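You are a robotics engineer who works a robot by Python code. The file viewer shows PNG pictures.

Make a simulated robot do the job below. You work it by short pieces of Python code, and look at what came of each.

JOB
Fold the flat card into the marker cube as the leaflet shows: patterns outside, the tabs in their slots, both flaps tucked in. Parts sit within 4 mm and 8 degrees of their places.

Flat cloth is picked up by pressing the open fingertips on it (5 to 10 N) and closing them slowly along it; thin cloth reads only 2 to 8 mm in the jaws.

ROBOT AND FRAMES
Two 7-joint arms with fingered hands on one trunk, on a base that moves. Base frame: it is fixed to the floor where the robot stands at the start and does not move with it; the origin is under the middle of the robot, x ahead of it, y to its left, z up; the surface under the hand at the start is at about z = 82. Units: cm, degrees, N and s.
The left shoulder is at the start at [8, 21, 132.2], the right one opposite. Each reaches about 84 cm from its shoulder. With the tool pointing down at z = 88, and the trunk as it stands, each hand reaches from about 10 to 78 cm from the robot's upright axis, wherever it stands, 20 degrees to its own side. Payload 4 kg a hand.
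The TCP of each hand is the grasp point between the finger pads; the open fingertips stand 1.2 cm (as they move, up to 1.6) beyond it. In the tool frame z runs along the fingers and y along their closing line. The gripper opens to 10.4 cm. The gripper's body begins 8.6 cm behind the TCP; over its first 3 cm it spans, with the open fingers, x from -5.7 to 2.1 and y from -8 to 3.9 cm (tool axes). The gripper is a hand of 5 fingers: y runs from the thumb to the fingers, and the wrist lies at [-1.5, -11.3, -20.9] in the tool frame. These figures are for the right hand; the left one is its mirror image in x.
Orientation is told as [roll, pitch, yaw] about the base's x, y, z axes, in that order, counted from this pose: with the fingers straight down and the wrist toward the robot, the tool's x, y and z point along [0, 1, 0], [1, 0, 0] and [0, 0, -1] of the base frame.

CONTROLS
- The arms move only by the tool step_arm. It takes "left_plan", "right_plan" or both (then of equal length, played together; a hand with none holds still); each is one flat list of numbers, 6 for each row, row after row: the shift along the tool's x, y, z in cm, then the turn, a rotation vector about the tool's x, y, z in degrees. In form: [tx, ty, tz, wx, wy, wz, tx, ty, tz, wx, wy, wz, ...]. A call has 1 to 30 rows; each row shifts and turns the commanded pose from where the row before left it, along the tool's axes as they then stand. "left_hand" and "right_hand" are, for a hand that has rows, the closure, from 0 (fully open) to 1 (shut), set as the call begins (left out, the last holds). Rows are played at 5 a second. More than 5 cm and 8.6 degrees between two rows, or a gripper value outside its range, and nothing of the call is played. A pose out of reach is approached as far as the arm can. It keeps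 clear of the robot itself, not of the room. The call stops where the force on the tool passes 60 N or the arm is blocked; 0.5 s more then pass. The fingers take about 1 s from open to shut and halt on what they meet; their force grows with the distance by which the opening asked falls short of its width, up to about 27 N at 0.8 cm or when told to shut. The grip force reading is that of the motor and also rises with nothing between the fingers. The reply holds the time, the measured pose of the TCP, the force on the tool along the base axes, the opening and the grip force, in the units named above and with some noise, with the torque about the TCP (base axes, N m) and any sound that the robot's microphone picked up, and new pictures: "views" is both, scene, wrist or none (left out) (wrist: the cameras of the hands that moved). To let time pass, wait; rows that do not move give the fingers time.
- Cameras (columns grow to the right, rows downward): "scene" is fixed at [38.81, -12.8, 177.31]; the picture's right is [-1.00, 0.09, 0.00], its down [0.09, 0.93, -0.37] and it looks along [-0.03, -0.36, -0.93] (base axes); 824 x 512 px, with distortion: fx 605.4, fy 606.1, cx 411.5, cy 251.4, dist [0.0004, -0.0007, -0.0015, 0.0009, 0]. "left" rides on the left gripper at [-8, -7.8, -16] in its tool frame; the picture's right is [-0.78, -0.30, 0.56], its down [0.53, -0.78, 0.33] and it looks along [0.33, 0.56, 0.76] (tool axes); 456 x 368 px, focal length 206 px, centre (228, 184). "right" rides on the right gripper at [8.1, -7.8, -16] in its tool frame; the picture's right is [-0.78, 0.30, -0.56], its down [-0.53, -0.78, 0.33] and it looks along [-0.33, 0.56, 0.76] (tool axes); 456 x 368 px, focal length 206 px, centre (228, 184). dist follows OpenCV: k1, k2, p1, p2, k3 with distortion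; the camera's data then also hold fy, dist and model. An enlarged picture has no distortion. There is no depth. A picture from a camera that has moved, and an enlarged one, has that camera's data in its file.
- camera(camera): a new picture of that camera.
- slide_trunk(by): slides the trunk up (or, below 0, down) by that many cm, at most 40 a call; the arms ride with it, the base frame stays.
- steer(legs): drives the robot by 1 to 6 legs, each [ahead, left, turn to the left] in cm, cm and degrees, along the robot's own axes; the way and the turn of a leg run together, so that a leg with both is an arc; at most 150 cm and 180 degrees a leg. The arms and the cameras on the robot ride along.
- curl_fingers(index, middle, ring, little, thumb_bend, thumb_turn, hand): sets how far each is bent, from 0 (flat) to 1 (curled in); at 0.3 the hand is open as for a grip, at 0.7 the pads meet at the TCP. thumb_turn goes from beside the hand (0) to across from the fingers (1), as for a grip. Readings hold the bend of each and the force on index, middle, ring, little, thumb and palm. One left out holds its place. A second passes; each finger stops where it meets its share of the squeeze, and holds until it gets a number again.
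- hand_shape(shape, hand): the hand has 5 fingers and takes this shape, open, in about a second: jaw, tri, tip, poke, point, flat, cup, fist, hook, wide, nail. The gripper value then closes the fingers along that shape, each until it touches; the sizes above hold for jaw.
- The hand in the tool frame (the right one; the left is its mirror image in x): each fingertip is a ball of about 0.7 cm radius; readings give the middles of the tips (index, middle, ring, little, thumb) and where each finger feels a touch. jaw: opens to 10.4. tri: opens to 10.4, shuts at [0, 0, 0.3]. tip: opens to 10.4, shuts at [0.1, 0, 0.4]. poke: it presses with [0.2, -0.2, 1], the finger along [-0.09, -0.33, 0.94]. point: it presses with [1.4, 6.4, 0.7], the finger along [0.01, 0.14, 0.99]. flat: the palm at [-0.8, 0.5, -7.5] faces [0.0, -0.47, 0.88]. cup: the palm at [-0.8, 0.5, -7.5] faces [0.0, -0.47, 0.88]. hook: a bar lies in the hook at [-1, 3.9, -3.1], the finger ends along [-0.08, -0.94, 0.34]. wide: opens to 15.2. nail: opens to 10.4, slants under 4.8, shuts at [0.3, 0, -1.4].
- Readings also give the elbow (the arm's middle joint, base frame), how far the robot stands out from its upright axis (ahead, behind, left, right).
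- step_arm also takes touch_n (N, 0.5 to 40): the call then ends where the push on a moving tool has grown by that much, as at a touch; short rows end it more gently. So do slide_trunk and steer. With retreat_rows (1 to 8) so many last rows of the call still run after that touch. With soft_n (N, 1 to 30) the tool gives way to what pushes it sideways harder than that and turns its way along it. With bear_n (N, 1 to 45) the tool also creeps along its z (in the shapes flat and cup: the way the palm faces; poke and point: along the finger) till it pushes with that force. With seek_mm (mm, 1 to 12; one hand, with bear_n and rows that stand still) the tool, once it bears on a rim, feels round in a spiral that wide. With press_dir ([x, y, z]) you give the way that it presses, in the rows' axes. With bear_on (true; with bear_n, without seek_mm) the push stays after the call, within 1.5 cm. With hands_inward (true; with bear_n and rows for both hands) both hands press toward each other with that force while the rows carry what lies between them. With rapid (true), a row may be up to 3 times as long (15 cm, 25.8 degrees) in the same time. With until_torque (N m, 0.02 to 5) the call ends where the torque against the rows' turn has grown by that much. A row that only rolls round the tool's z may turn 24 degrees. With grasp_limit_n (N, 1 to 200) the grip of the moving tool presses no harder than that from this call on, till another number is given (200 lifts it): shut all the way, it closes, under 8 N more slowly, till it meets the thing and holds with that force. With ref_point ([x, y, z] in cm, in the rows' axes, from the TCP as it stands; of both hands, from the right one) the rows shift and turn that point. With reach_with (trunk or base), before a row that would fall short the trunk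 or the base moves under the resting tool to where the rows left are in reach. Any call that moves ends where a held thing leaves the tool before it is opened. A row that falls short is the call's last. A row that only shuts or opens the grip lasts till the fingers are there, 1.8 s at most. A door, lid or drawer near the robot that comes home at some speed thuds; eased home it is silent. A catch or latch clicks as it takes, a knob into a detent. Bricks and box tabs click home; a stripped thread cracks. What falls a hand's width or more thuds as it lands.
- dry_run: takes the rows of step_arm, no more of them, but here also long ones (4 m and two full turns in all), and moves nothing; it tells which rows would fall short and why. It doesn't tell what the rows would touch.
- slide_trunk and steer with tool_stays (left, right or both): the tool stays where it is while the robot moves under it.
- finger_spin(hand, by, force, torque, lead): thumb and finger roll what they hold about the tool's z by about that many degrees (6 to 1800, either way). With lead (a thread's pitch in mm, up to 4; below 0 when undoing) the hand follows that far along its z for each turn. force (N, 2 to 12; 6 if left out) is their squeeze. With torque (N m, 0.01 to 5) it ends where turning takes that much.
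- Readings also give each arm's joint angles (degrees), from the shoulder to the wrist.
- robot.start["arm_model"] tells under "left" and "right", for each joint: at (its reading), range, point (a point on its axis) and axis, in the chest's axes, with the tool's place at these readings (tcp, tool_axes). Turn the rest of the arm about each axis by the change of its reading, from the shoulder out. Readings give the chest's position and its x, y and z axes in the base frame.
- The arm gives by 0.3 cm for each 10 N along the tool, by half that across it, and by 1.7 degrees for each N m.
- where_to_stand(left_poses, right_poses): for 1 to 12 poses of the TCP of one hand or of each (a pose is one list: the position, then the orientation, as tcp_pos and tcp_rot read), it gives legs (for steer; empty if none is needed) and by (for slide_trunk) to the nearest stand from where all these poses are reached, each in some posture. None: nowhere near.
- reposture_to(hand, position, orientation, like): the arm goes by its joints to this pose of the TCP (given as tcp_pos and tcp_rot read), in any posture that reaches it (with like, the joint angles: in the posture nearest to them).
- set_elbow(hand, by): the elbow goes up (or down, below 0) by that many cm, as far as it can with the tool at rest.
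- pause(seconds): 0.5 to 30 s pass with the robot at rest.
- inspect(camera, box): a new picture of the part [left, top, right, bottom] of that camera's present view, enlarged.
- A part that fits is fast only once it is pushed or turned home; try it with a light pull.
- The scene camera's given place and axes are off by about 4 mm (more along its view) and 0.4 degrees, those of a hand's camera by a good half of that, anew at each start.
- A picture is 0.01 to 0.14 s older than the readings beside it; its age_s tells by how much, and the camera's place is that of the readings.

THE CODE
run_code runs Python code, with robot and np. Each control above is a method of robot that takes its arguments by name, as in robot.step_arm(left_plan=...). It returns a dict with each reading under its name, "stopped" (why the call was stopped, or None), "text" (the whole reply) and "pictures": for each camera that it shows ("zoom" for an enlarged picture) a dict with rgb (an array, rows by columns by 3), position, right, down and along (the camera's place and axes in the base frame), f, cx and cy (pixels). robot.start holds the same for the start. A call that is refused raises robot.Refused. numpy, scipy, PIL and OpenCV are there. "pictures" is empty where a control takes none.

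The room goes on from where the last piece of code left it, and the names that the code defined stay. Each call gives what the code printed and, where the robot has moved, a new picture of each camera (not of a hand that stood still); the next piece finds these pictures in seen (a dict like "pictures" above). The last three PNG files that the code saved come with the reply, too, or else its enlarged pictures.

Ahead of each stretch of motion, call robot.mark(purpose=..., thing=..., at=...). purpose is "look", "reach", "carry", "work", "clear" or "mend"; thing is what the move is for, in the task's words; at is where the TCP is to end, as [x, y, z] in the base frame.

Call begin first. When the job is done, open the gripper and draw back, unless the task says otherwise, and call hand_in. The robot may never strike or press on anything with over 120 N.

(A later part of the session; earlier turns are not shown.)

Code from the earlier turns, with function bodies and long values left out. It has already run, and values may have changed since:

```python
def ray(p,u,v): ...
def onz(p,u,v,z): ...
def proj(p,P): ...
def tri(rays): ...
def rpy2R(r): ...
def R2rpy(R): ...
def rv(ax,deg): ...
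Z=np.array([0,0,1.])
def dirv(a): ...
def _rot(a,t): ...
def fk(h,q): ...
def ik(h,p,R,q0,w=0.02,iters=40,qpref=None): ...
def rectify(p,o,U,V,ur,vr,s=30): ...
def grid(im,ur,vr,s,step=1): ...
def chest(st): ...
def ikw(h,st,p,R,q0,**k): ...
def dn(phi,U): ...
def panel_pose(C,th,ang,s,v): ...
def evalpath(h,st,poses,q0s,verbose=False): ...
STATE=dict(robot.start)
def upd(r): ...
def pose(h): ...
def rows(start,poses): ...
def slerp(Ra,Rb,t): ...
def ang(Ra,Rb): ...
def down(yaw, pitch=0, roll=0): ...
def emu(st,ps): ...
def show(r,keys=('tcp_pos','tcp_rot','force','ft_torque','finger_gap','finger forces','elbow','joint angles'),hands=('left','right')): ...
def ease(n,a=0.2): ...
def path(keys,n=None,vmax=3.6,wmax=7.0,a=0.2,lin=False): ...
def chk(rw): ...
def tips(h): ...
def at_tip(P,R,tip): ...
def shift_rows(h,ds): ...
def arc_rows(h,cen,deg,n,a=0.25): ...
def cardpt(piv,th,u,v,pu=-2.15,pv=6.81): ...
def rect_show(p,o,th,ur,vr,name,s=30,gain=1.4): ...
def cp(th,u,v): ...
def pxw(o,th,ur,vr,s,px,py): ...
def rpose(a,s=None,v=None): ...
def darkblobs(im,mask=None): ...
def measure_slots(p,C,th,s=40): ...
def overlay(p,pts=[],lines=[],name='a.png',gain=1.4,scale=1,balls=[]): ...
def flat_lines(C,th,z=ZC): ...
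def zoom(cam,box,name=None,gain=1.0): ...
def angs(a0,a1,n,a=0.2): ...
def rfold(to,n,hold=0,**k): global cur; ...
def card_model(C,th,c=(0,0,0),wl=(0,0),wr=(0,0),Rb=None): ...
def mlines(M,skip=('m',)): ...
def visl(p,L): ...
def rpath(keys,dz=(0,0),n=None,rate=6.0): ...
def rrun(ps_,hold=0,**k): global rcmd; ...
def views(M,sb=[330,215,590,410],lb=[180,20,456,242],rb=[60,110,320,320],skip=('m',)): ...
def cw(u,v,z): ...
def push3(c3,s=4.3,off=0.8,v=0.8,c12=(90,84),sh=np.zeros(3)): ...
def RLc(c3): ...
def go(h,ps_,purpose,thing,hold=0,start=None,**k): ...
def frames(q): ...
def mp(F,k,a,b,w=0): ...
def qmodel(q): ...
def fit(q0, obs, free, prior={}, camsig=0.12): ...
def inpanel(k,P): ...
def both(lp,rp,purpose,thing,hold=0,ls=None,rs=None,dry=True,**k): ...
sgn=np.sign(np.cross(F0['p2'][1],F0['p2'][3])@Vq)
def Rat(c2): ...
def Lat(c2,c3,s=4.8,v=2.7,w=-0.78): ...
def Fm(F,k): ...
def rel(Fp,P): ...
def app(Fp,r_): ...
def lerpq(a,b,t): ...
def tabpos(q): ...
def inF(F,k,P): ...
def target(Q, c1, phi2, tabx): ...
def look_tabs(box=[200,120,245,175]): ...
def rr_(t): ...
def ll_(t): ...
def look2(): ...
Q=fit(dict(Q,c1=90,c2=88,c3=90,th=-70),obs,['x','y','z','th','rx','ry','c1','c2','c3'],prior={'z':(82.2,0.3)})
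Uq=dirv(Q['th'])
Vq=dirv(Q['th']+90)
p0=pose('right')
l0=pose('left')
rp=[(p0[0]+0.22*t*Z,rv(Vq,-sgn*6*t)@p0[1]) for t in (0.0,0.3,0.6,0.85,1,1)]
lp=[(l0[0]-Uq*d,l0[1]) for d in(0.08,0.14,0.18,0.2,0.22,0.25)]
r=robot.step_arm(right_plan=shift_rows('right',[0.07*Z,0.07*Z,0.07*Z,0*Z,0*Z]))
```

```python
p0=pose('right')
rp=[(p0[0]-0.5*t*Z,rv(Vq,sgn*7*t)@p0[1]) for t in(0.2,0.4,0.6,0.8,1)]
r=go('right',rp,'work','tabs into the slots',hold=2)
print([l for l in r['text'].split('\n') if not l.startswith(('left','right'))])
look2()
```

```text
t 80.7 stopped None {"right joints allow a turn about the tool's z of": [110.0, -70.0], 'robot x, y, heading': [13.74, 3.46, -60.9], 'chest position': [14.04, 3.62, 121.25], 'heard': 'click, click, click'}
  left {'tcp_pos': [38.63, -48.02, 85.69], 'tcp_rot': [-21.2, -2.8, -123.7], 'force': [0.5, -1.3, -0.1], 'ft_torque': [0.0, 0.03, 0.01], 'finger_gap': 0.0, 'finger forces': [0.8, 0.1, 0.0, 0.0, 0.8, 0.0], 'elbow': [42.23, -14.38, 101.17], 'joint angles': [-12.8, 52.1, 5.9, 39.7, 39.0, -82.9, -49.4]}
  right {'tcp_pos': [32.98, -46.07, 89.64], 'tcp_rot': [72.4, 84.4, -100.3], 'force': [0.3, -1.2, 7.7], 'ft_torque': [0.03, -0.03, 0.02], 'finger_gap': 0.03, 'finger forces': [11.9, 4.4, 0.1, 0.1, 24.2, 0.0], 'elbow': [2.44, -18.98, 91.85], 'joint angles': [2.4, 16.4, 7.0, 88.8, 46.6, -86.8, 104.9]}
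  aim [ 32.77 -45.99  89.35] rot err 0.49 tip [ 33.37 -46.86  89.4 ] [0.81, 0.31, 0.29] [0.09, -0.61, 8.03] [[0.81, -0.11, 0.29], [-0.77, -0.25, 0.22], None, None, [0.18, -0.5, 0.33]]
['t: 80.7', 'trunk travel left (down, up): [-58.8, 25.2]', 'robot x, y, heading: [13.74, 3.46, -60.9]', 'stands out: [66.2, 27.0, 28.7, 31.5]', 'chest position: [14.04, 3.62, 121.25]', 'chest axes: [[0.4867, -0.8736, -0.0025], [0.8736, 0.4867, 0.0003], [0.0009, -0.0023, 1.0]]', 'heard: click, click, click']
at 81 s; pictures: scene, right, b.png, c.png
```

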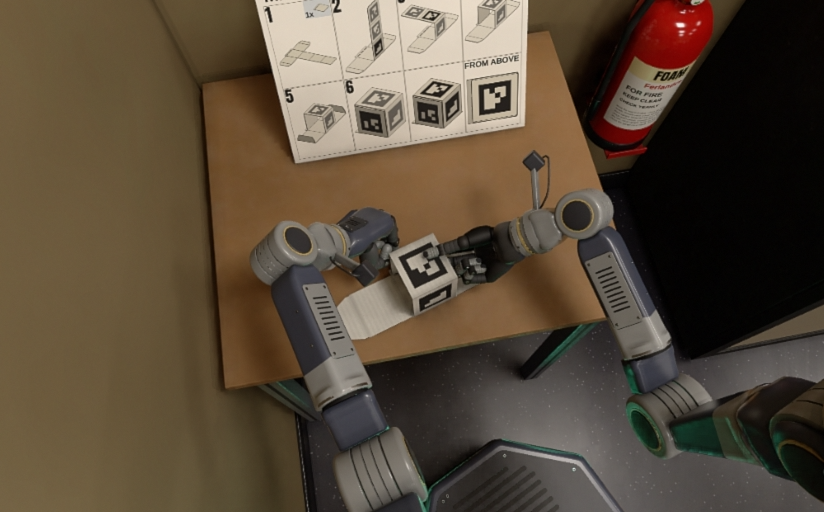

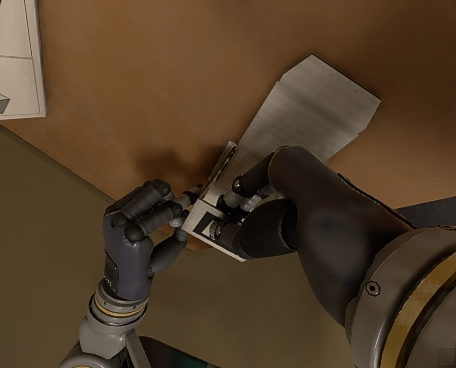

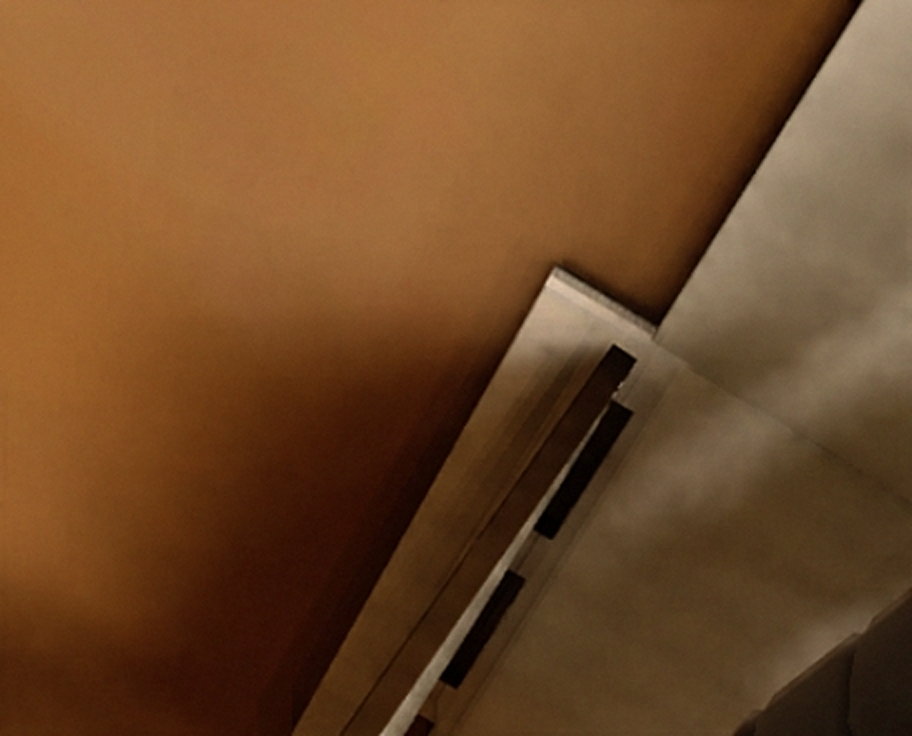

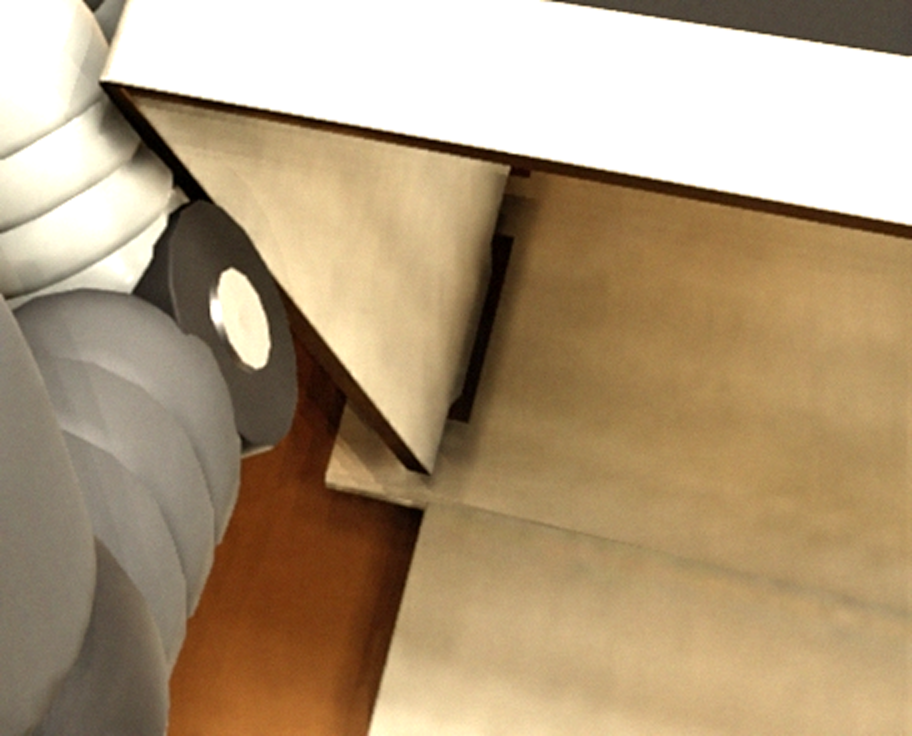

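```python
thq=-69.5;Uq=dirv(thq);Vq=dirv(thq+90)
Cn=np.array([27.5,-41.5,84.8]);cr=Cn+11.72*Vq
p0=pose('right');l0=pose('left')
sh=np.array([Cn[0]-34.3,Cn[1]+44.3,2.9]);Rn=rv(Vq,sgn*4)@p0[1]
RLf=down(thq-90,30,0)
stage=(cr+7.5*Vq+6.5*Z,RLf)
lk=[l0,(l0[0]+2.0*Uq+1.0*Vq+1.0*Z,l0[1]),(l0[0]+1.5*Uq+6*Vq+5*Z,slerp(l0[1],RLf,0.3)),stage]
n=14;lp=path(lk,n)
rk=[p0,(p0[0]+[0,0,2.0],slerp(p0[1],Rn,0.7)),(p0[0]+sh,Rn)]
rp=[p0]*3+path(rk,n-3)
print(np.array([p for p,_ in lp]))
# the flap poses that follow
fp=[(cr+0*Vq+0.0*Z,RLf),(cr-1.5*Z,down(thq-90,0,0)),(cr-1.5*Z,down(thq-90,-15,0))]
print(robot.dry_run(left_plan=rows(l0,lp+fp),right_plan=rows(p0,rp+[rp[-1]]*3))['text'])
st=(14.0,3.6,-60.9,121.25);q=np.array(STATE['left_joint angles'])
for P,R in lp[::3]+[lp[-1]]+fp:
    q,e_,pts=ikw('left',st,P,R,q);print(np.round(q),round(e_,2),np.round(pts[3]),np.round(pts[5]))
```

```text
[[ 39.1  -48.63  85.95]
 [ 40.06 -49.51  86.55]
 [ 41.65 -49.32  87.8 ]
 [ 43.37 -48.62  89.36]
 [ 44.58 -47.7   90.51]
 [ 44.89 -46.74  90.79]
 [ 45.06 -45.61  90.93]
 [ 45.2  -44.27  91.05]
 [ 45.31 -42.74  91.14]
 [ 45.4  -41.02  91.21]
 [ 45.46 -39.12  91.26]
 [ 45.49 -37.05  91.29]
 [ 45.5  -35.53  91.3 ]
 [ 45.5  -34.77  91.3 ]]
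every row is in reach
left fingertips at the last pose, as now bent (base frame): [[38.4, -37.1, 82.9], [37.9, -38.4, 87.9], [38.5, -39.9, 88.7], [38.9, -41.1, 89.4], [37.4, -37.0, 87.3]]
right fingertips at the last pose, as now bent (base frame): [[26.4, -44.1, 92.0], [26.2, -42.4, 92.1], [19.2, -41.6, 93.0], [18.5, -40.5, 93.1], [26.4, -43.4, 93.2]]
[-12.  55.   6.  35.  39. -82. -50.] 0.0 [ 43. -15. 102.] [ 53. -43. 104.]
[ -7.  59.   6.  32.  43. -87. -60.] 0.0 [ 45. -16. 104.] [ 59. -43. 107.]
[ -3.  55.   8.  40.  49. -95. -71.] 0.0 [ 46. -14. 102.] [ 62. -39. 107.]
[   1.   47.    8.   51.   56. -103.  -80.] 0.0 [ 46. -11.  99.] [ 64. -35. 105.]
[   6.   39.    5.   61.   65. -111.  -87.] 0.0 [46. -7. 97.] [ 65. -30. 104.]
[   9.   38.    1.   62.   69. -111.  -87.] 0.0 [47. -6. 96.] [ 65. -29. 104.]
[  2.  33.  -3.  58.  69. -97. -92.] 0.0 [44. -5. 95.] [ 58. -32.  97.]
[ -1.  35. -17.  69.  46. -95. -75.] 0.0 [44. -7. 96.] [ 50. -35. 104.]
[ -5.  39. -24.  69.  36. -97. -67.] 0.0 [44. -8. 97.] [ 44. -37. 106.]
at 81 s; pictures: scene
```

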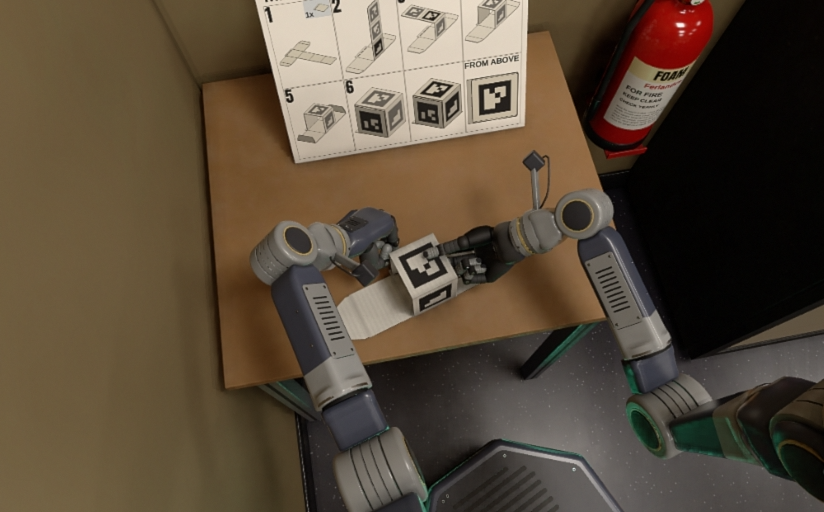

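```python
Cn=np.array([26.0,-41.8,84.8]);cr=Cn+11.72*Vq
sh=np.array([Cn[0]-34.3,Cn[1]+44.3,2.9])
RLf=down(thq-90,20,0)
stage=(cr+2.8*Vq+5.0*Z,RLf)
lk=[l0,(l0[0]+1.8*Uq+0.8*Vq+1.0*Z,l0[1]),(l0[0]+1.2*Uq+3.0*Vq+5*Z,slerp(l0[1],RLf,0.15)),stage]
n=14;lp=path(lk,n)
rk=[p0,(p0[0]+[0,0,2.0],slerp(p0[1],Rn,0.7)),(p0[0]+sh,Rn)]
rp=[p0]*2+path(rk,n-4);rp+=[rp[-1]]*2
q=np.array(STATE['left_joint angles'])
for P,R in lp[::2]+[lp[-1]]:
    q,e_,pts=ikw('left',st,P,R,q);print(np.round(P,1),np.round(q),round(e_,2),np.round(pts[3]),np.round(pts[5]))
for (P,R),(P2,R2) in zip(lp,rp):
    c=np.array([34.3,-44.3,82.15])+P2-p0[0];print(np.round([(P-c)@Uq,(P-c)@Vq,(P-c)[2]],1),end=' ')
```

```text
[ 39.1 -48.6  85.9] [-12.  55.   6.  35.  39. -82. -51.] 0.0 [ 43. -15. 102.] [ 53. -43. 104.]
[ 41.  -49.1  88.6] [-10.  58.   5.  33.  40. -85. -53.] 0.0 [ 44. -16. 104.] [ 55. -44. 107.]
[ 41.9 -47.5  90.7] [ -8.  56.   5.  41.  43. -90. -57.] 0.0 [ 45. -15. 103.] [ 57. -42. 109.]
[ 41.8 -45.6  90.7] [ -7.  52.   5.  47.  46. -94. -64.] 0.0 [ 45. -14. 101.] [ 57. -40. 108.]
[ 41.5 -43.1  90.5] [ -5.  47.   4.  54.  51. -98. -70.] 0.0 [ 44. -12.  99.] [ 58. -38. 107.]
[ 40.8 -40.2  90.3] [  -3.   42.    2.   62.   55. -101.  -75.] 0.0 [ 44. -10.  98.] [ 57. -35. 107.]
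[ 39.8 -37.3  89.9] [  -1.   36.   -1.   69.   59. -104.  -80.] 0.0 [44. -7. 96.] [ 57. -32. 106.]
[ 39.6 -36.7  89.8] [   1.   35.   -4.   70.   61. -103.  -80.] 0.0 [44. -6. 96.] [ 57. -32. 106.]
[5.7 3.  3.8] [6.8 3.5 4.5] [6.8 4.6 5.8] [6.4 5.6 6.6] [5.7 6.  6.4] [5.2 6.7 6.1] [4.7 7.7 5.9] [4.3 9.  5.8] [ 4.  10.5  5.6] [ 3.6 12.1  5.4] [ 3.2 13.8  5.2] [ 2.  14.5  5. ] [ 0.7 14.5  4.8] [ 0.  14.5  4.8]
at 81 s; pictures: none, as the robot has not moved
```

```python
r=both(lp,rp,'carry','folded tube',ls=l0,rs=p0)
if r:
    r=robot.hand_shape(shape='tip',hand='left');upd(r);print(r['left_fingertips'],r['left_bend'],r.get('heard'),r['right_finger forces'])
    pa,pb,pc=views(None,sb=[370,215,570,350],lb=[150,100,456,346],rb=[150,30,400,270])
```

```text
(14, np.float64(2.29), np.float64(4.01)) (14, np.float64(1.84), np.float64(1.57))
t 84.0 stopped None {"left joints allow a turn about the tool's z of": [110.0, -280.0], "right joints allow a turn about the tool's z of": [90.0, -250.0], 'robot x, y, heading': [13.74, 3.46, -60.9], 'chest position': [14.03, 3.65, 121.25]}
  left {'tcp_pos': [39.55, -36.63, 89.73], 'tcp_rot': [0.2, -20.1, -159.5], 'force': [0.0, -0.8, 0.5], 'ft_torque': [0.0, -0.01, 0.01], 'finger_gap': 0.0, 'finger forces': [0.0, 0.1, 0.0, 0.0, 0.0, 0.0], 'elbow': [42.09, -7.31, 95.48], 'joint angles': [-5.9, 34.9, 7.6, 71.3, 55.2, -106.9, -82.0]}
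  right {'tcp_pos': [24.58, -43.6, 92.51], 'tcp_rot': [15.9, 86.8, -157.0], 'force': [0.3, 0.3, -0.5], 'ft_torque': [0.02, -0.02, 0.0], 'finger_gap': 0.03, 'finger forces': [12.7, 8.8, 0.1, 0.0, 21.6, 0.0], 'elbow': [1.06, -17.31, 91.45], 'joint angles': [10.3, 12.3, 12.0, 100.7, 49.6, -104.6, 106.3]}
  L err [-0.05  0.08 -0.07] R err [-0.1  -0.03 -0.03] None None None
[[0.02, 5.73, 0.27], [0.87, -0.31, -4.71], [2.42, -0.68, -5.51], [3.69, -0.83, -6.15], [-0.08, -5.48, 0.32]] [0.31, 0.93, 0.95, 0.96, 0.33, 0.97] None [12.9, 6.8, 0.0, 0.1, 19.6, 0.0]
at 85 s; pictures: scene, right, left, a.png, b.png, c.png
```

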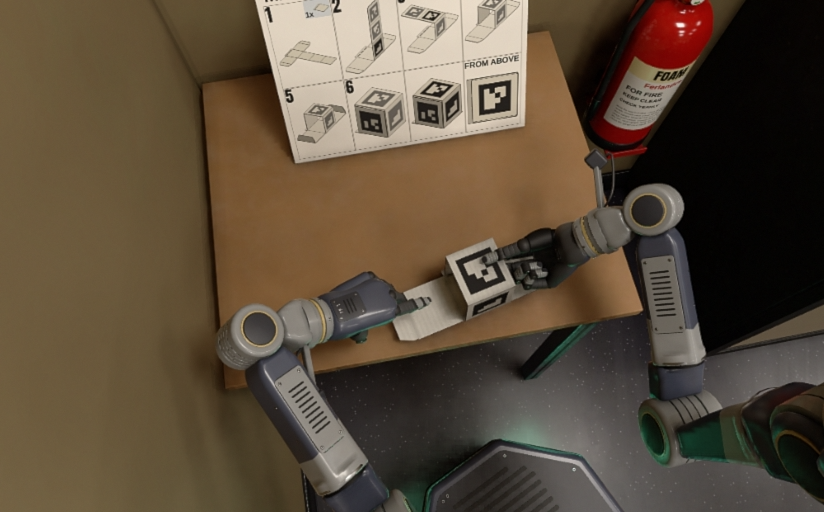

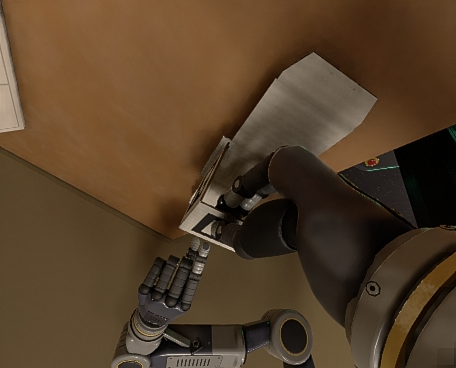

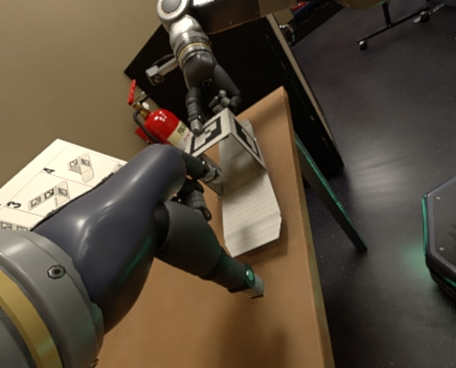

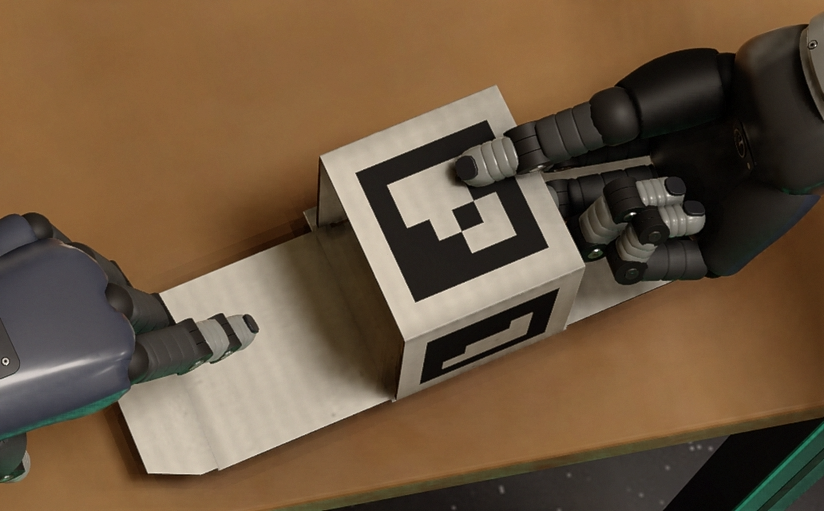

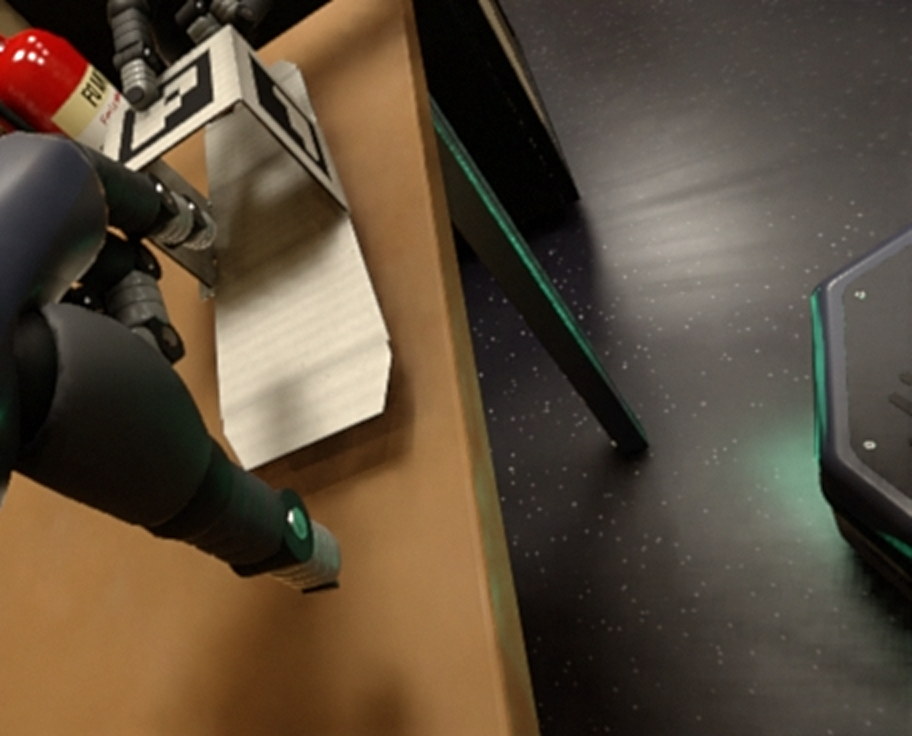

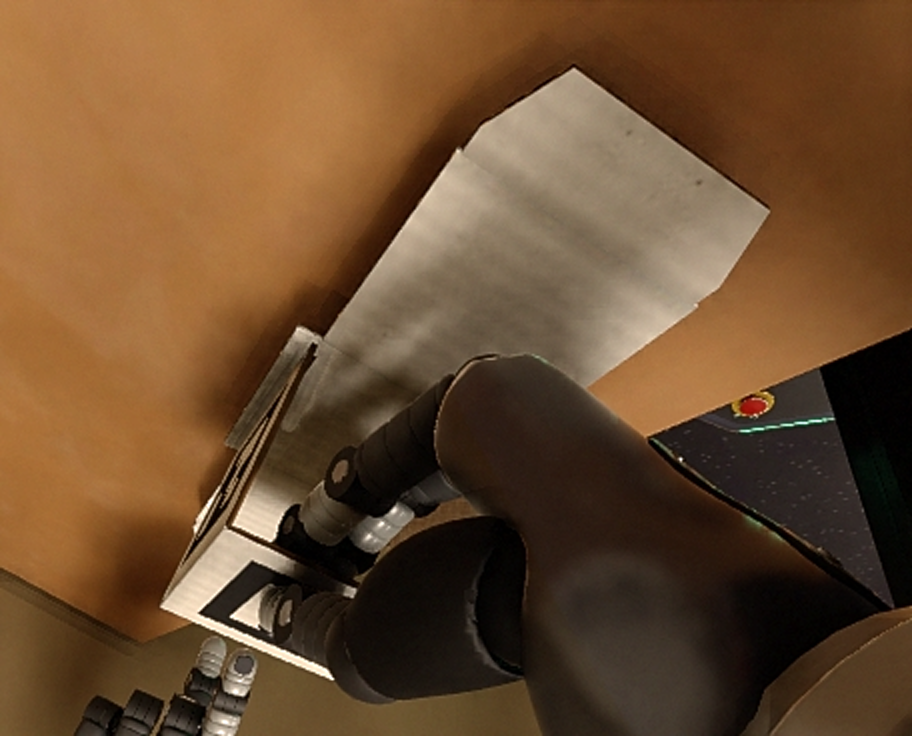

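```python
obs=[(pa,1,[('p2',-0.1,-3.82,-.1,585,265),('p2',-0.1,3.82,-.1,405,341),('p2',8.1,-3.82,-.1,497,86),('p2',8.1,3.82,-.1,320,158),('wl',7.8,-3.95,.1,220,469),('fl',2.8,-2.92,.1,147,472),('p2',1.2,2.8,-.1,416,303),('p2',1.2,-2.8,-.1,550,248),('p2',6.8,2.8,-.1,356,173),('p2',6.8,-2.8,-.1,487,120),('p1',-0.1,3.82,-.1,397,400),('p1',-0.1,-3.82,-.1,564,329),('b',4.95,4.08,.1,303,212)]),
(pb,2,[('p2',-.1,3.82,-.1,242,99),('p2',-.1,-3.82,-.1,232,27),('p1',0,3.82,0,347,211),('wl',7.8,-3.95,.1,391,341),('fl',2.8,-2.92,.1,383,412),('fl',2.8,2.92,.1,246,469),('b',4.95,4.08,0,202,296)]),
(pc,2,[('b',4.95,-4.08,.1,298,326),('b',4.95,4.08,.1,226,444),('p2',8.1,-3.82,-.1,226,526),('p2',8.1,3.82,-.1,161,607),('p2',6.8,-2.8,-.1,251,561),('p2',6.8,2.8,-.1,200,613),('p3',7.88,-3.82,0,314,344),('wr',7.8,3.95,.1,457,150),('fr',2.8,2.92,.1,574,68),('fr',2.8,-2.92,.1,769,210),('wr',7.8,-3.95,.1,696,306)])]
Q=fit(dict(Q,x=26,y=-41.8,z=84.8,c1=90,c2=90,c3=90,th=-70),obs,['x','y','z','th','rx','ry','c1','c2','c3','wl','wr'])
F=frames(Q);print(tabpos(Q),'crease',mp(F,'fl',0,0),'tip',mp(F,'fl',2.8,0),'right crease',mp(F,'fr',0,0))
```

```text
{'x': 25.76, 'y': -42.02, 'z': 84.56, 'th': -72.65, 'rx': -1.61, 'ry': -3.15, 'c1': 94.91, 'c2': 85.42, 'c3': 93.58, 'wl': -0.16, 'wr': -0.21}
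res [0.07, 0.06, 0.11, 0.13, 0.06, 0.09, 0.06, 0.11, 0.06, 0.07, 0.02, 0.11, 0.12, 0.07, 0.06, 0.14, 0.07, 0.03, 0.07, 0.22, 0.06, 0.13, 0.09, 0.04, 0.09, 0.02, 0.05, 0.04, 0.01, 0.01, 0.04] cam [ 0.04  0.1  -0.05  0.16  0.09 -0.11 -0.26 -0.26  0.19]
[ 4.13 -0.   -0.18] crease [ 36.94 -38.53  84.21] tip [ 39.61 -37.7   84.12] right crease [ 14.58 -45.52  84.86]
at 85 s; pictures: none, as the robot has not moved
```

```python
thq=Q['th'];Uq=dirv(thq);Vq=dirv(thq+90);cr=mp(F,'fl',0,0)*[1,1,0]
R30=down(thq-90,30,0);l0=pose('left')
lp=path([l0,(cr+2.3*Vq+87.0*Z,slerp(l0[1],R30,0.6)),(cr+1.8*Vq+84.8*Z,R30)],6)
r=go('left',lp,'reach','left flap',left_hand=0.55);print(tips('left')[[0,4]],r['left_fingertips'])
pa,pb,pc=views(qmodel(Q),sb=[370,245,520,350],lb=[150,140,330,300],rb=[150,130,300,270])
```

```text
t 86.7 stopped None {"left joints allow a turn about the tool's z of": [80.0, -280.0], 'robot x, y, heading': [13.74, 3.46, -60.9], 'chest position': [14.04, 3.63, 121.25]}
  left {'tcp_pos': [38.79, -37.93, 84.75], 'tcp_rot': [-0.1, -30.0, -162.6], 'force': [0.4, -0.2, -0.8], 'ft_torque': [0.02, 0.0, 0.02], 'finger_gap': 4.67, 'finger forces': [0.0, 0.1, 0.1, 0.0, 0.1, 0.1], 'elbow': [42.45, -8.08, 95.98], 'joint angles': [-5.0, 36.1, 9.5, 53.4, 60.6, -102.8, -96.6]}
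  right {'tcp_pos': [24.62, -43.6, 92.53], 'tcp_rot': [15.6, 86.8, -157.3], 'force': [-0.1, 0.5, -0.4], 'ft_torque': [-0.02, 0.02, 0.0], 'finger_gap': 0.03, 'finger forces': [12.6, 8.3, 0.0, 0.1, 20.7, 0.0], 'elbow': [1.06, -17.31, 91.45], 'joint angles': [10.3, 12.3, 12.0, 100.7, 49.6, -104.6, 106.4]}
  aim [ 38.66 -37.99  84.8 ] rot err 0.09 tip [ 36.17 -38.74  85.85] [-0.01, 2.92, 0.42] None None
[[ 36.17 -38.74  85.85]
 [ 41.17 -37.23  82.95]] [[-0.01, 2.92, 0.42], [0.87, -0.31, -4.71], [2.42, -0.68, -5.51], [3.63, -0.82, -6.22], [0.04, -3.05, 0.32]]
at 87 s; pictures: scene, left, a.png, b.png, c.png
```

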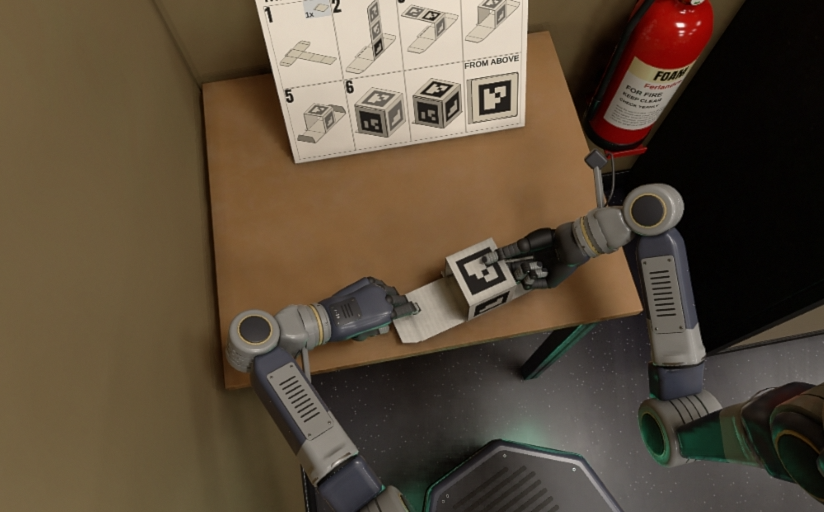

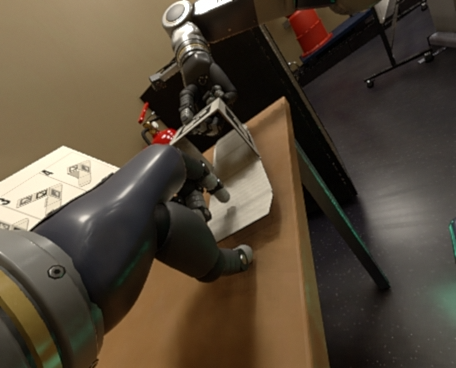

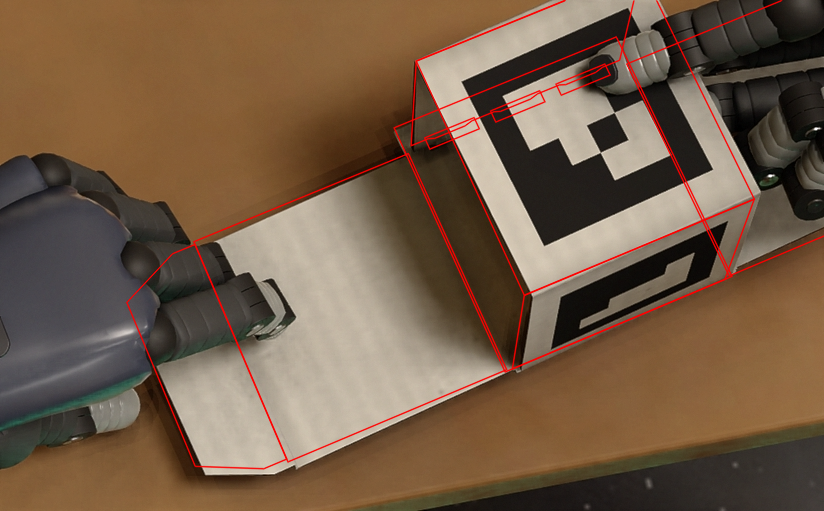

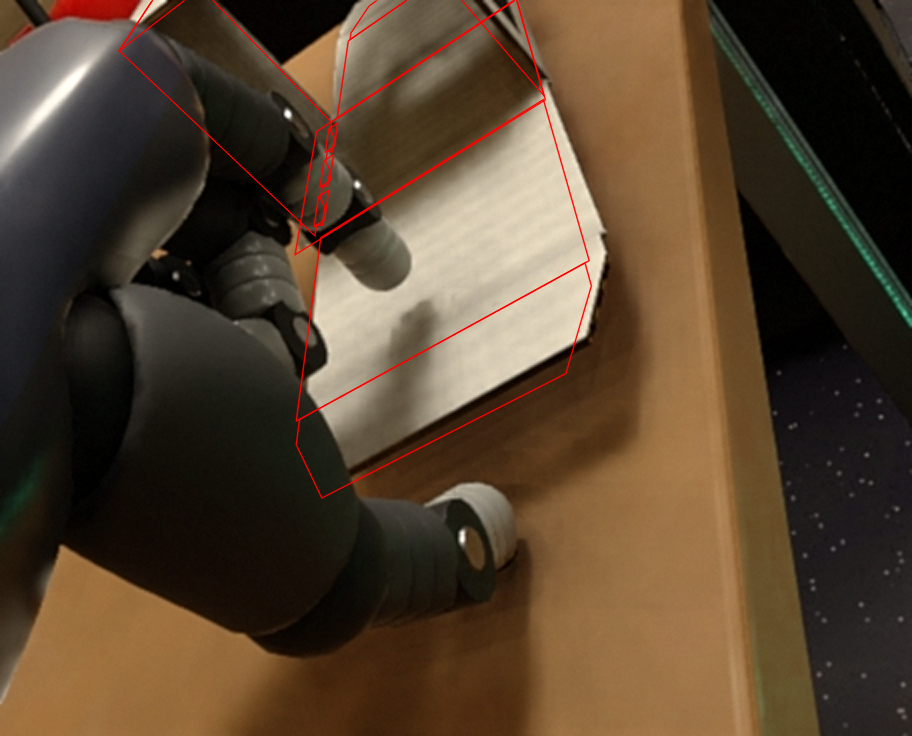

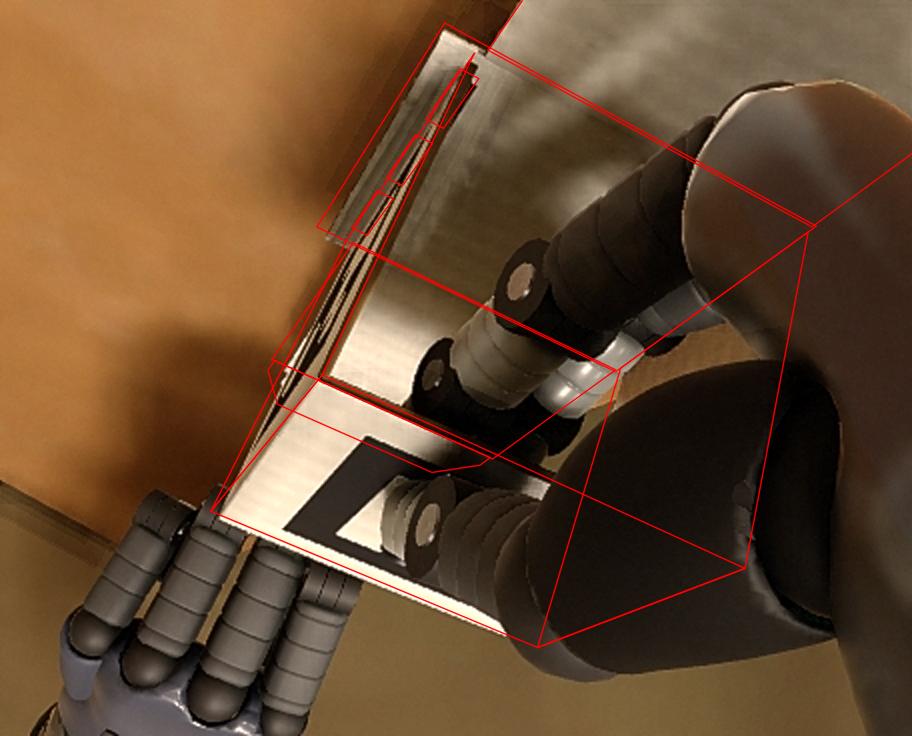

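```python
cr=cr-0.15*Uq+0.05*Vq
l0=pose('left');p0=pose('right')
def Lf(a,p,h=2.2,zt=82.88): return cr+a*Vq+Z*(zt+h*np.sin(np.radians(p))+0.35*np.cos(np.radians(p))),down(thq-90,p,0)
lp=[(cr+1.4*Vq+84.65*Z,R30),(cr+0.7*Vq+84.5*Z,R30),Lf(0,30)]+[Lf(a,p) for a,p in[(-0.2,29),(-0.25,26),(-0.25,22),(-0.2,17),(-0.15,12),(-0.1,8),(-0.1,5)]]
Rd_=rv(Vq,-sgn*3)@p0[1]
rp=[(p0[0]+Z*(89.74-p0[0][2])*t,slerp(p0[1],Rd_,t)) for t in(0,0,0.1,0.32,0.56,0.78,0.93,1,1,1)]
r=both(lp,rp,'work','left flap',hold=1,left_hand=0.72)
print(tips('left')[[0,4]],r['left_fingertips'])
pa,pb,pc=views(None,sb=[370,245,520,350],lb=[150,140,330,300],rb=[150,130,300,270])
```

```text
(11, np.float64(0.73), np.float64(5.0)) (11, np.float64(0.67), np.float64(0.72))
t 89.1 stopped None {"left joints allow a turn about the tool's z of": [100.0, -250.0], "right joints allow a turn about the tool's z of": [100.0, -230.0], 'robot x, y, heading': [13.74, 3.46, -60.9], 'chest position': [13.92, 3.77, 121.32]}
  left {'tcp_pos': [36.63, -38.47, 83.46], 'tcp_rot': [0.3, -5.3, -162.7], 'force': [2.4, 1.2, 0.9], 'ft_torque': [0.0, 0.08, -0.04], 'finger_gap': 2.18, 'finger forces': [2.4, 0.0, 0.0, 0.0, 1.5, 0.1], 'elbow': [40.9, -7.99, 95.82], 'joint angles': [-11.4, 35.7, -0.4, 65.2, 43.0, -97.8, -82.8]}
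  right {'tcp_pos': [24.34, -43.68, 89.96], 'tcp_rot': [62.9, 85.3, -110.0], 'force': [-4.5, 0.2, 6.4], 'ft_torque': [0.02, -0.04, 0.01], 'finger_gap': 0.03, 'finger forces': [11.7, 5.0, 0.0, 0.0, 23.2, 0.0], 'elbow': [0.8, -15.69, 91.22], 'joint angles': [10.3, 9.0, 12.2, 98.1, 49.7, -98.6, 99.3]}
  L err [-0.22 -0.07  0.04] R err [-0.28 -0.08  0.22] [[-0.3, 1.82, 1.28], None, None, None, [-0.06, -1.84, -1.11]] None None
[[ 34.93 -38.93  83.2 ]
 [ 38.56 -37.8   83.01]] [[-0.07, 1.73, 0.42], [0.79, -0.49, -4.98], [2.53, -0.6, -5.75], [3.59, -0.8, -6.43], [-0.07, -2.08, 0.26]]
at 89 s; pictures: scene, right, left, a.png, b.png, c.png
```

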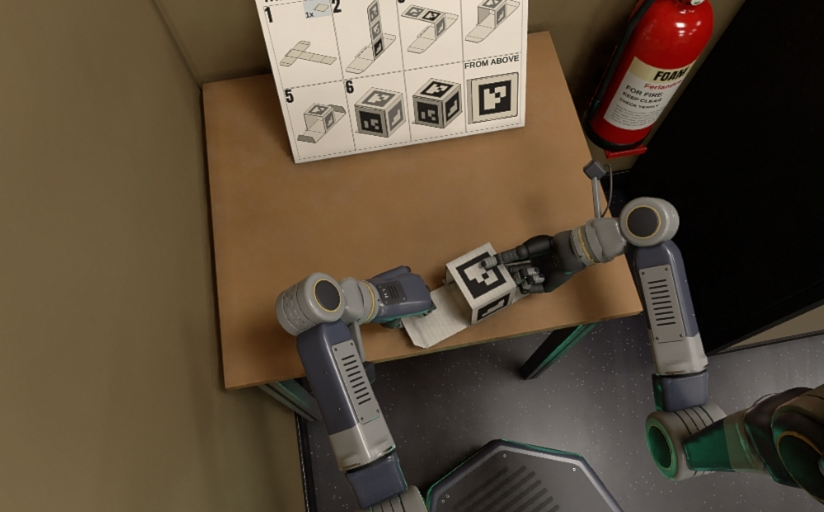

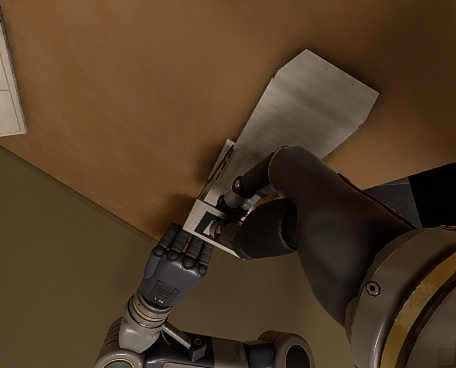

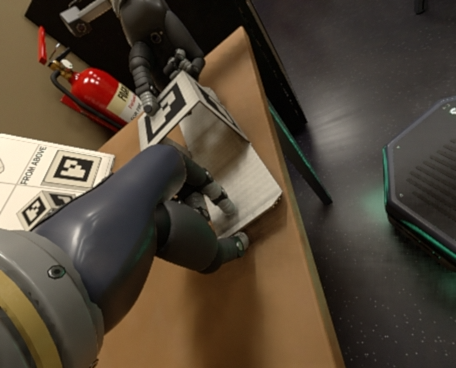

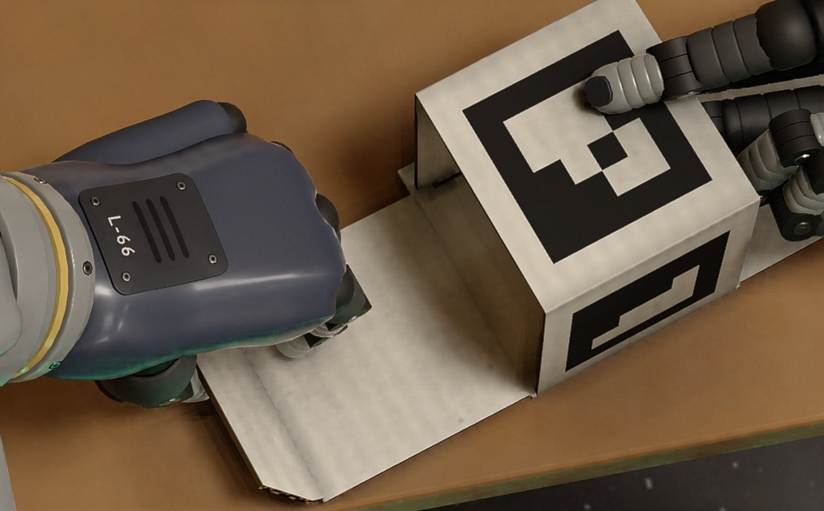

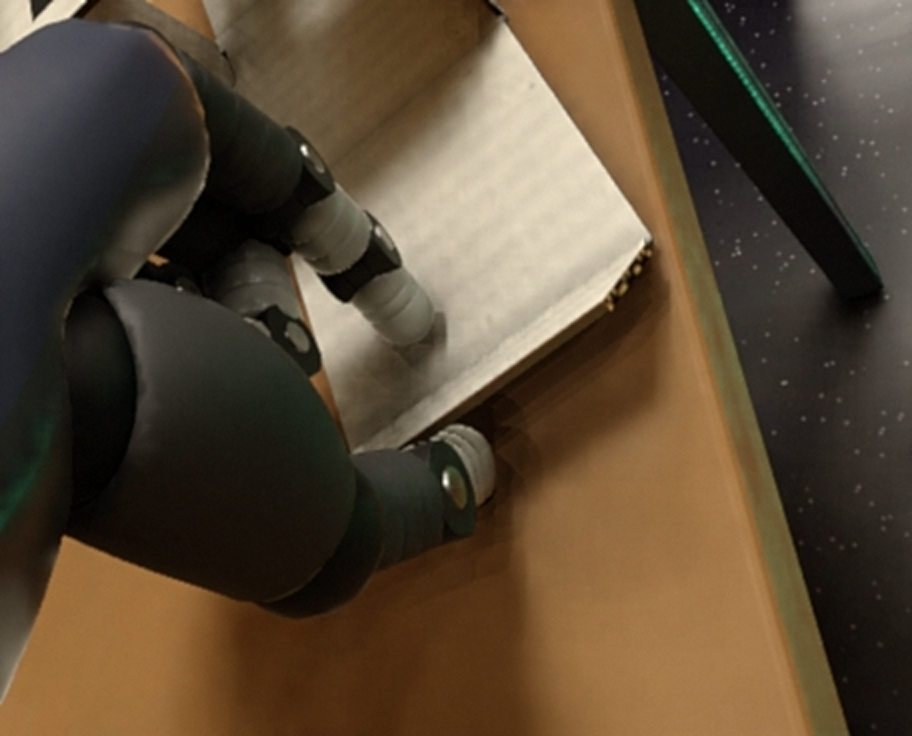

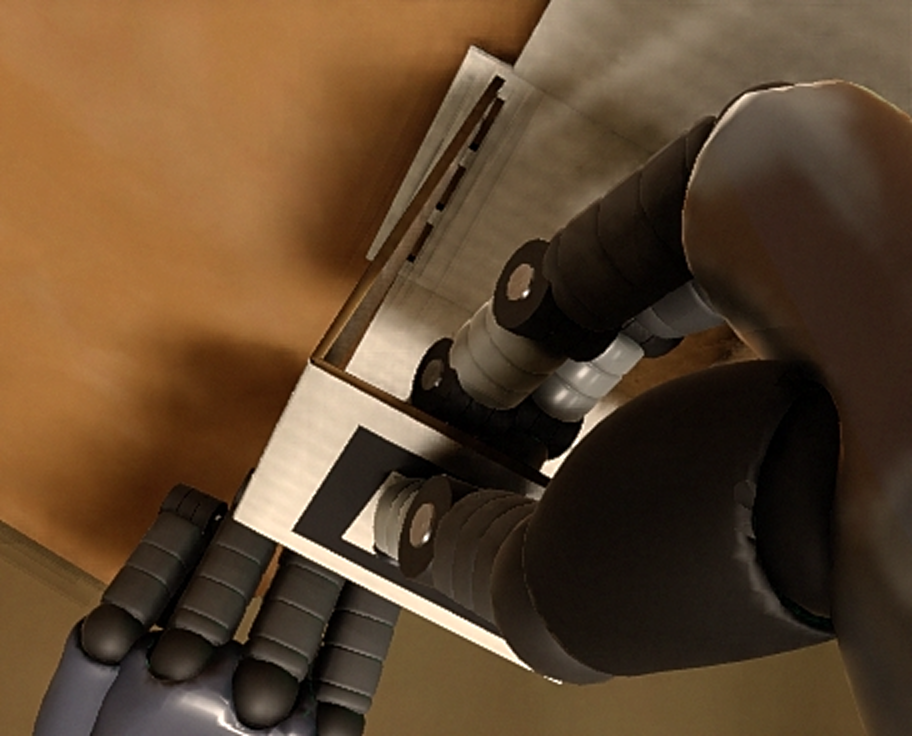

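```python
obs=[(pa,1,[('p2',-0.1,-3.82,-.1,761,196),('p2',-0.1,3.82,-.1,545,312),('p2',8.1,3.82,-.1,416,94),('wl',7.8,-3.95,.1,326,500),('fl',2.8,-2.92,.1,261,486),('p2',1.2,2.8,-.1,553,264),('p2',1.2,-2.8,-.1,711,179),('p2',6.8,2.8,-.1,462,110),('p2',6.8,-2.8,-.1,618,30),('p1',-0.1,3.82,-.1,537,397),('p1',-0.1,-3.82,-.1,739,288),('b',4.95,4.08,.1,398,172)]),
(pb,2,[('wl',7.8,-3.95,.1,651,239),('fl',2.8,-2.92,.1,603,301),('b',-4,4.08,.1,504,17)]),
(pc,2,[('b',4.95,-4.08,.1,470,47),('b',4.95,4.08,.1,366,258),('p2',8.1,-3.82,-.1,309,361),('p2',8.1,3.82,-.1,232,517),('p2',6.8,-2.8,-.1,359,425),('p2',6.8,2.8,-.1,293,531),('p3',7.88,-3.82,0,501,78)])]
Q=fit(dict(Q,z=82.15,rx=0,ry=0,fl=40,wl=2),obs,['x','y','z','th','rx','ry','c1','c2','c3','wl','fl'],prior={'z':(82.17,0.08),'rx':(0,1),'ry':(0,1)})
F=frames(Q);print(tabpos(Q),'crease',mp(F,'fl',0,0),'index in wing',inF(F,'wl',tips('left')[0]),'thumb in wing',inF(F,'wl',tips('left')[4]))
```

```text
{'x': 25.28, 'y': -41.7, 'z': 82.25, 'th': -67.11, 'rx': -1.11, 'ry': 0.82, 'c1': 94.14, 'c2': 86.5, 'c3': 92.74, 'wl': 3.5, 'fl': 44.44}
res [0.05, 0.06, 0.06, 0.06, 0.05, 0.1, 0.04, 0.07, 0.07, 0.06, 0.1, 0.05, 0.05, 0.05, 0.04, 0.01, 0.02, 0.06, 0.03, 0.04, 0.0, 0.09] cam [-0.01  0.13 -0.1   0.13  0.04 -0.13 -0.11 -0.2   0.05]
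[ 4.1  -0.   -0.22] crease [ 36.07 -37.15  82.49] index in wing [6.01 1.18 0.8 ] thumb in wing [9.79 1.55 0.45]
at 89 s; pictures: none, as the robot has not moved
```

```python
thq=Q['th'];Uq=dirv(thq);Vq=dirv(thq+90);cr=mp(F,'fl',0,1.3)*[1,1,0]
l0=pose('left');print((l0[0]-cr)@Vq)
tg=(cr-0.15*Vq+83.66*Z,down(thq-90,-13,0))
lp=path([l0,tg],7,a=0.1)
r=go('left',lp,'work','left flap',hold=1,left_hand=1.0,grasp_limit_n=7.5)
print(tips('left')[[0,4]],r['left_fingertips'])
pa,pb,pc=views(None,sb=[370,245,520,350],lb=[170,140,350,300],rb=[150,130,300,270])
```

```text
0.0020746735118222833
t 91.2 stopped None {"left joints allow a turn about the tool's z of": [70.0, -210.0], 'robot x, y, heading': [13.74, 3.46, -60.9], 'chest position': [14.04, 3.8, 121.21]}
  left {'tcp_pos': [36.62, -38.39, 83.56], 'tcp_rot': [0.0, 13.3, -156.9], 'force': [3.6, 1.2, 1.0], 'ft_torque': [0.0, 0.03, 0.02], 'finger_gap': 1.0, 'finger forces': [1.5, 0.0, 0.0, 0.0, 4.5, 0.0], 'elbow': [40.21, -8.73, 96.37], 'joint angles': [-16.0, 37.5, -7.7, 69.5, 27.7, -98.3, -67.5]}
  right {'tcp_pos': [24.37, -43.9, 89.8], 'tcp_rot': [62.2, 85.2, -110.8], 'force': [-2.3, -2.0, 4.5], 'ft_torque': [0.05, -0.03, 0.02], 'finger_gap': 0.03, 'finger forces': [12.1, 5.6, 0.1, 0.0, 22.6, 0.1], 'elbow': [0.8, -15.69, 91.22], 'joint angles': [10.3, 9.0, 12.1, 98.1, 49.7, -98.5, 99.3]}
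  aim [ 36.44 -38.41  83.66] rot err 0.37 tip [ 36.08 -38.41  83.36] [-0.19, 0.54, 0.08] None [[-0.2, 0.01, 0.29], None, None, None, [0.12, -0.43, 0.02]]
[[ 36.08 -38.41  83.36]
 [ 37.56 -38.13  83.59]] [[-0.19, 0.54, 0.08], [0.81, -0.31, -5.82], [2.52, -0.49, -6.59], [3.76, -0.59, -6.96], [0.13, -0.95, 0.19]]
at 91 s; pictures: scene, left, a.png, b.png, c.png
```

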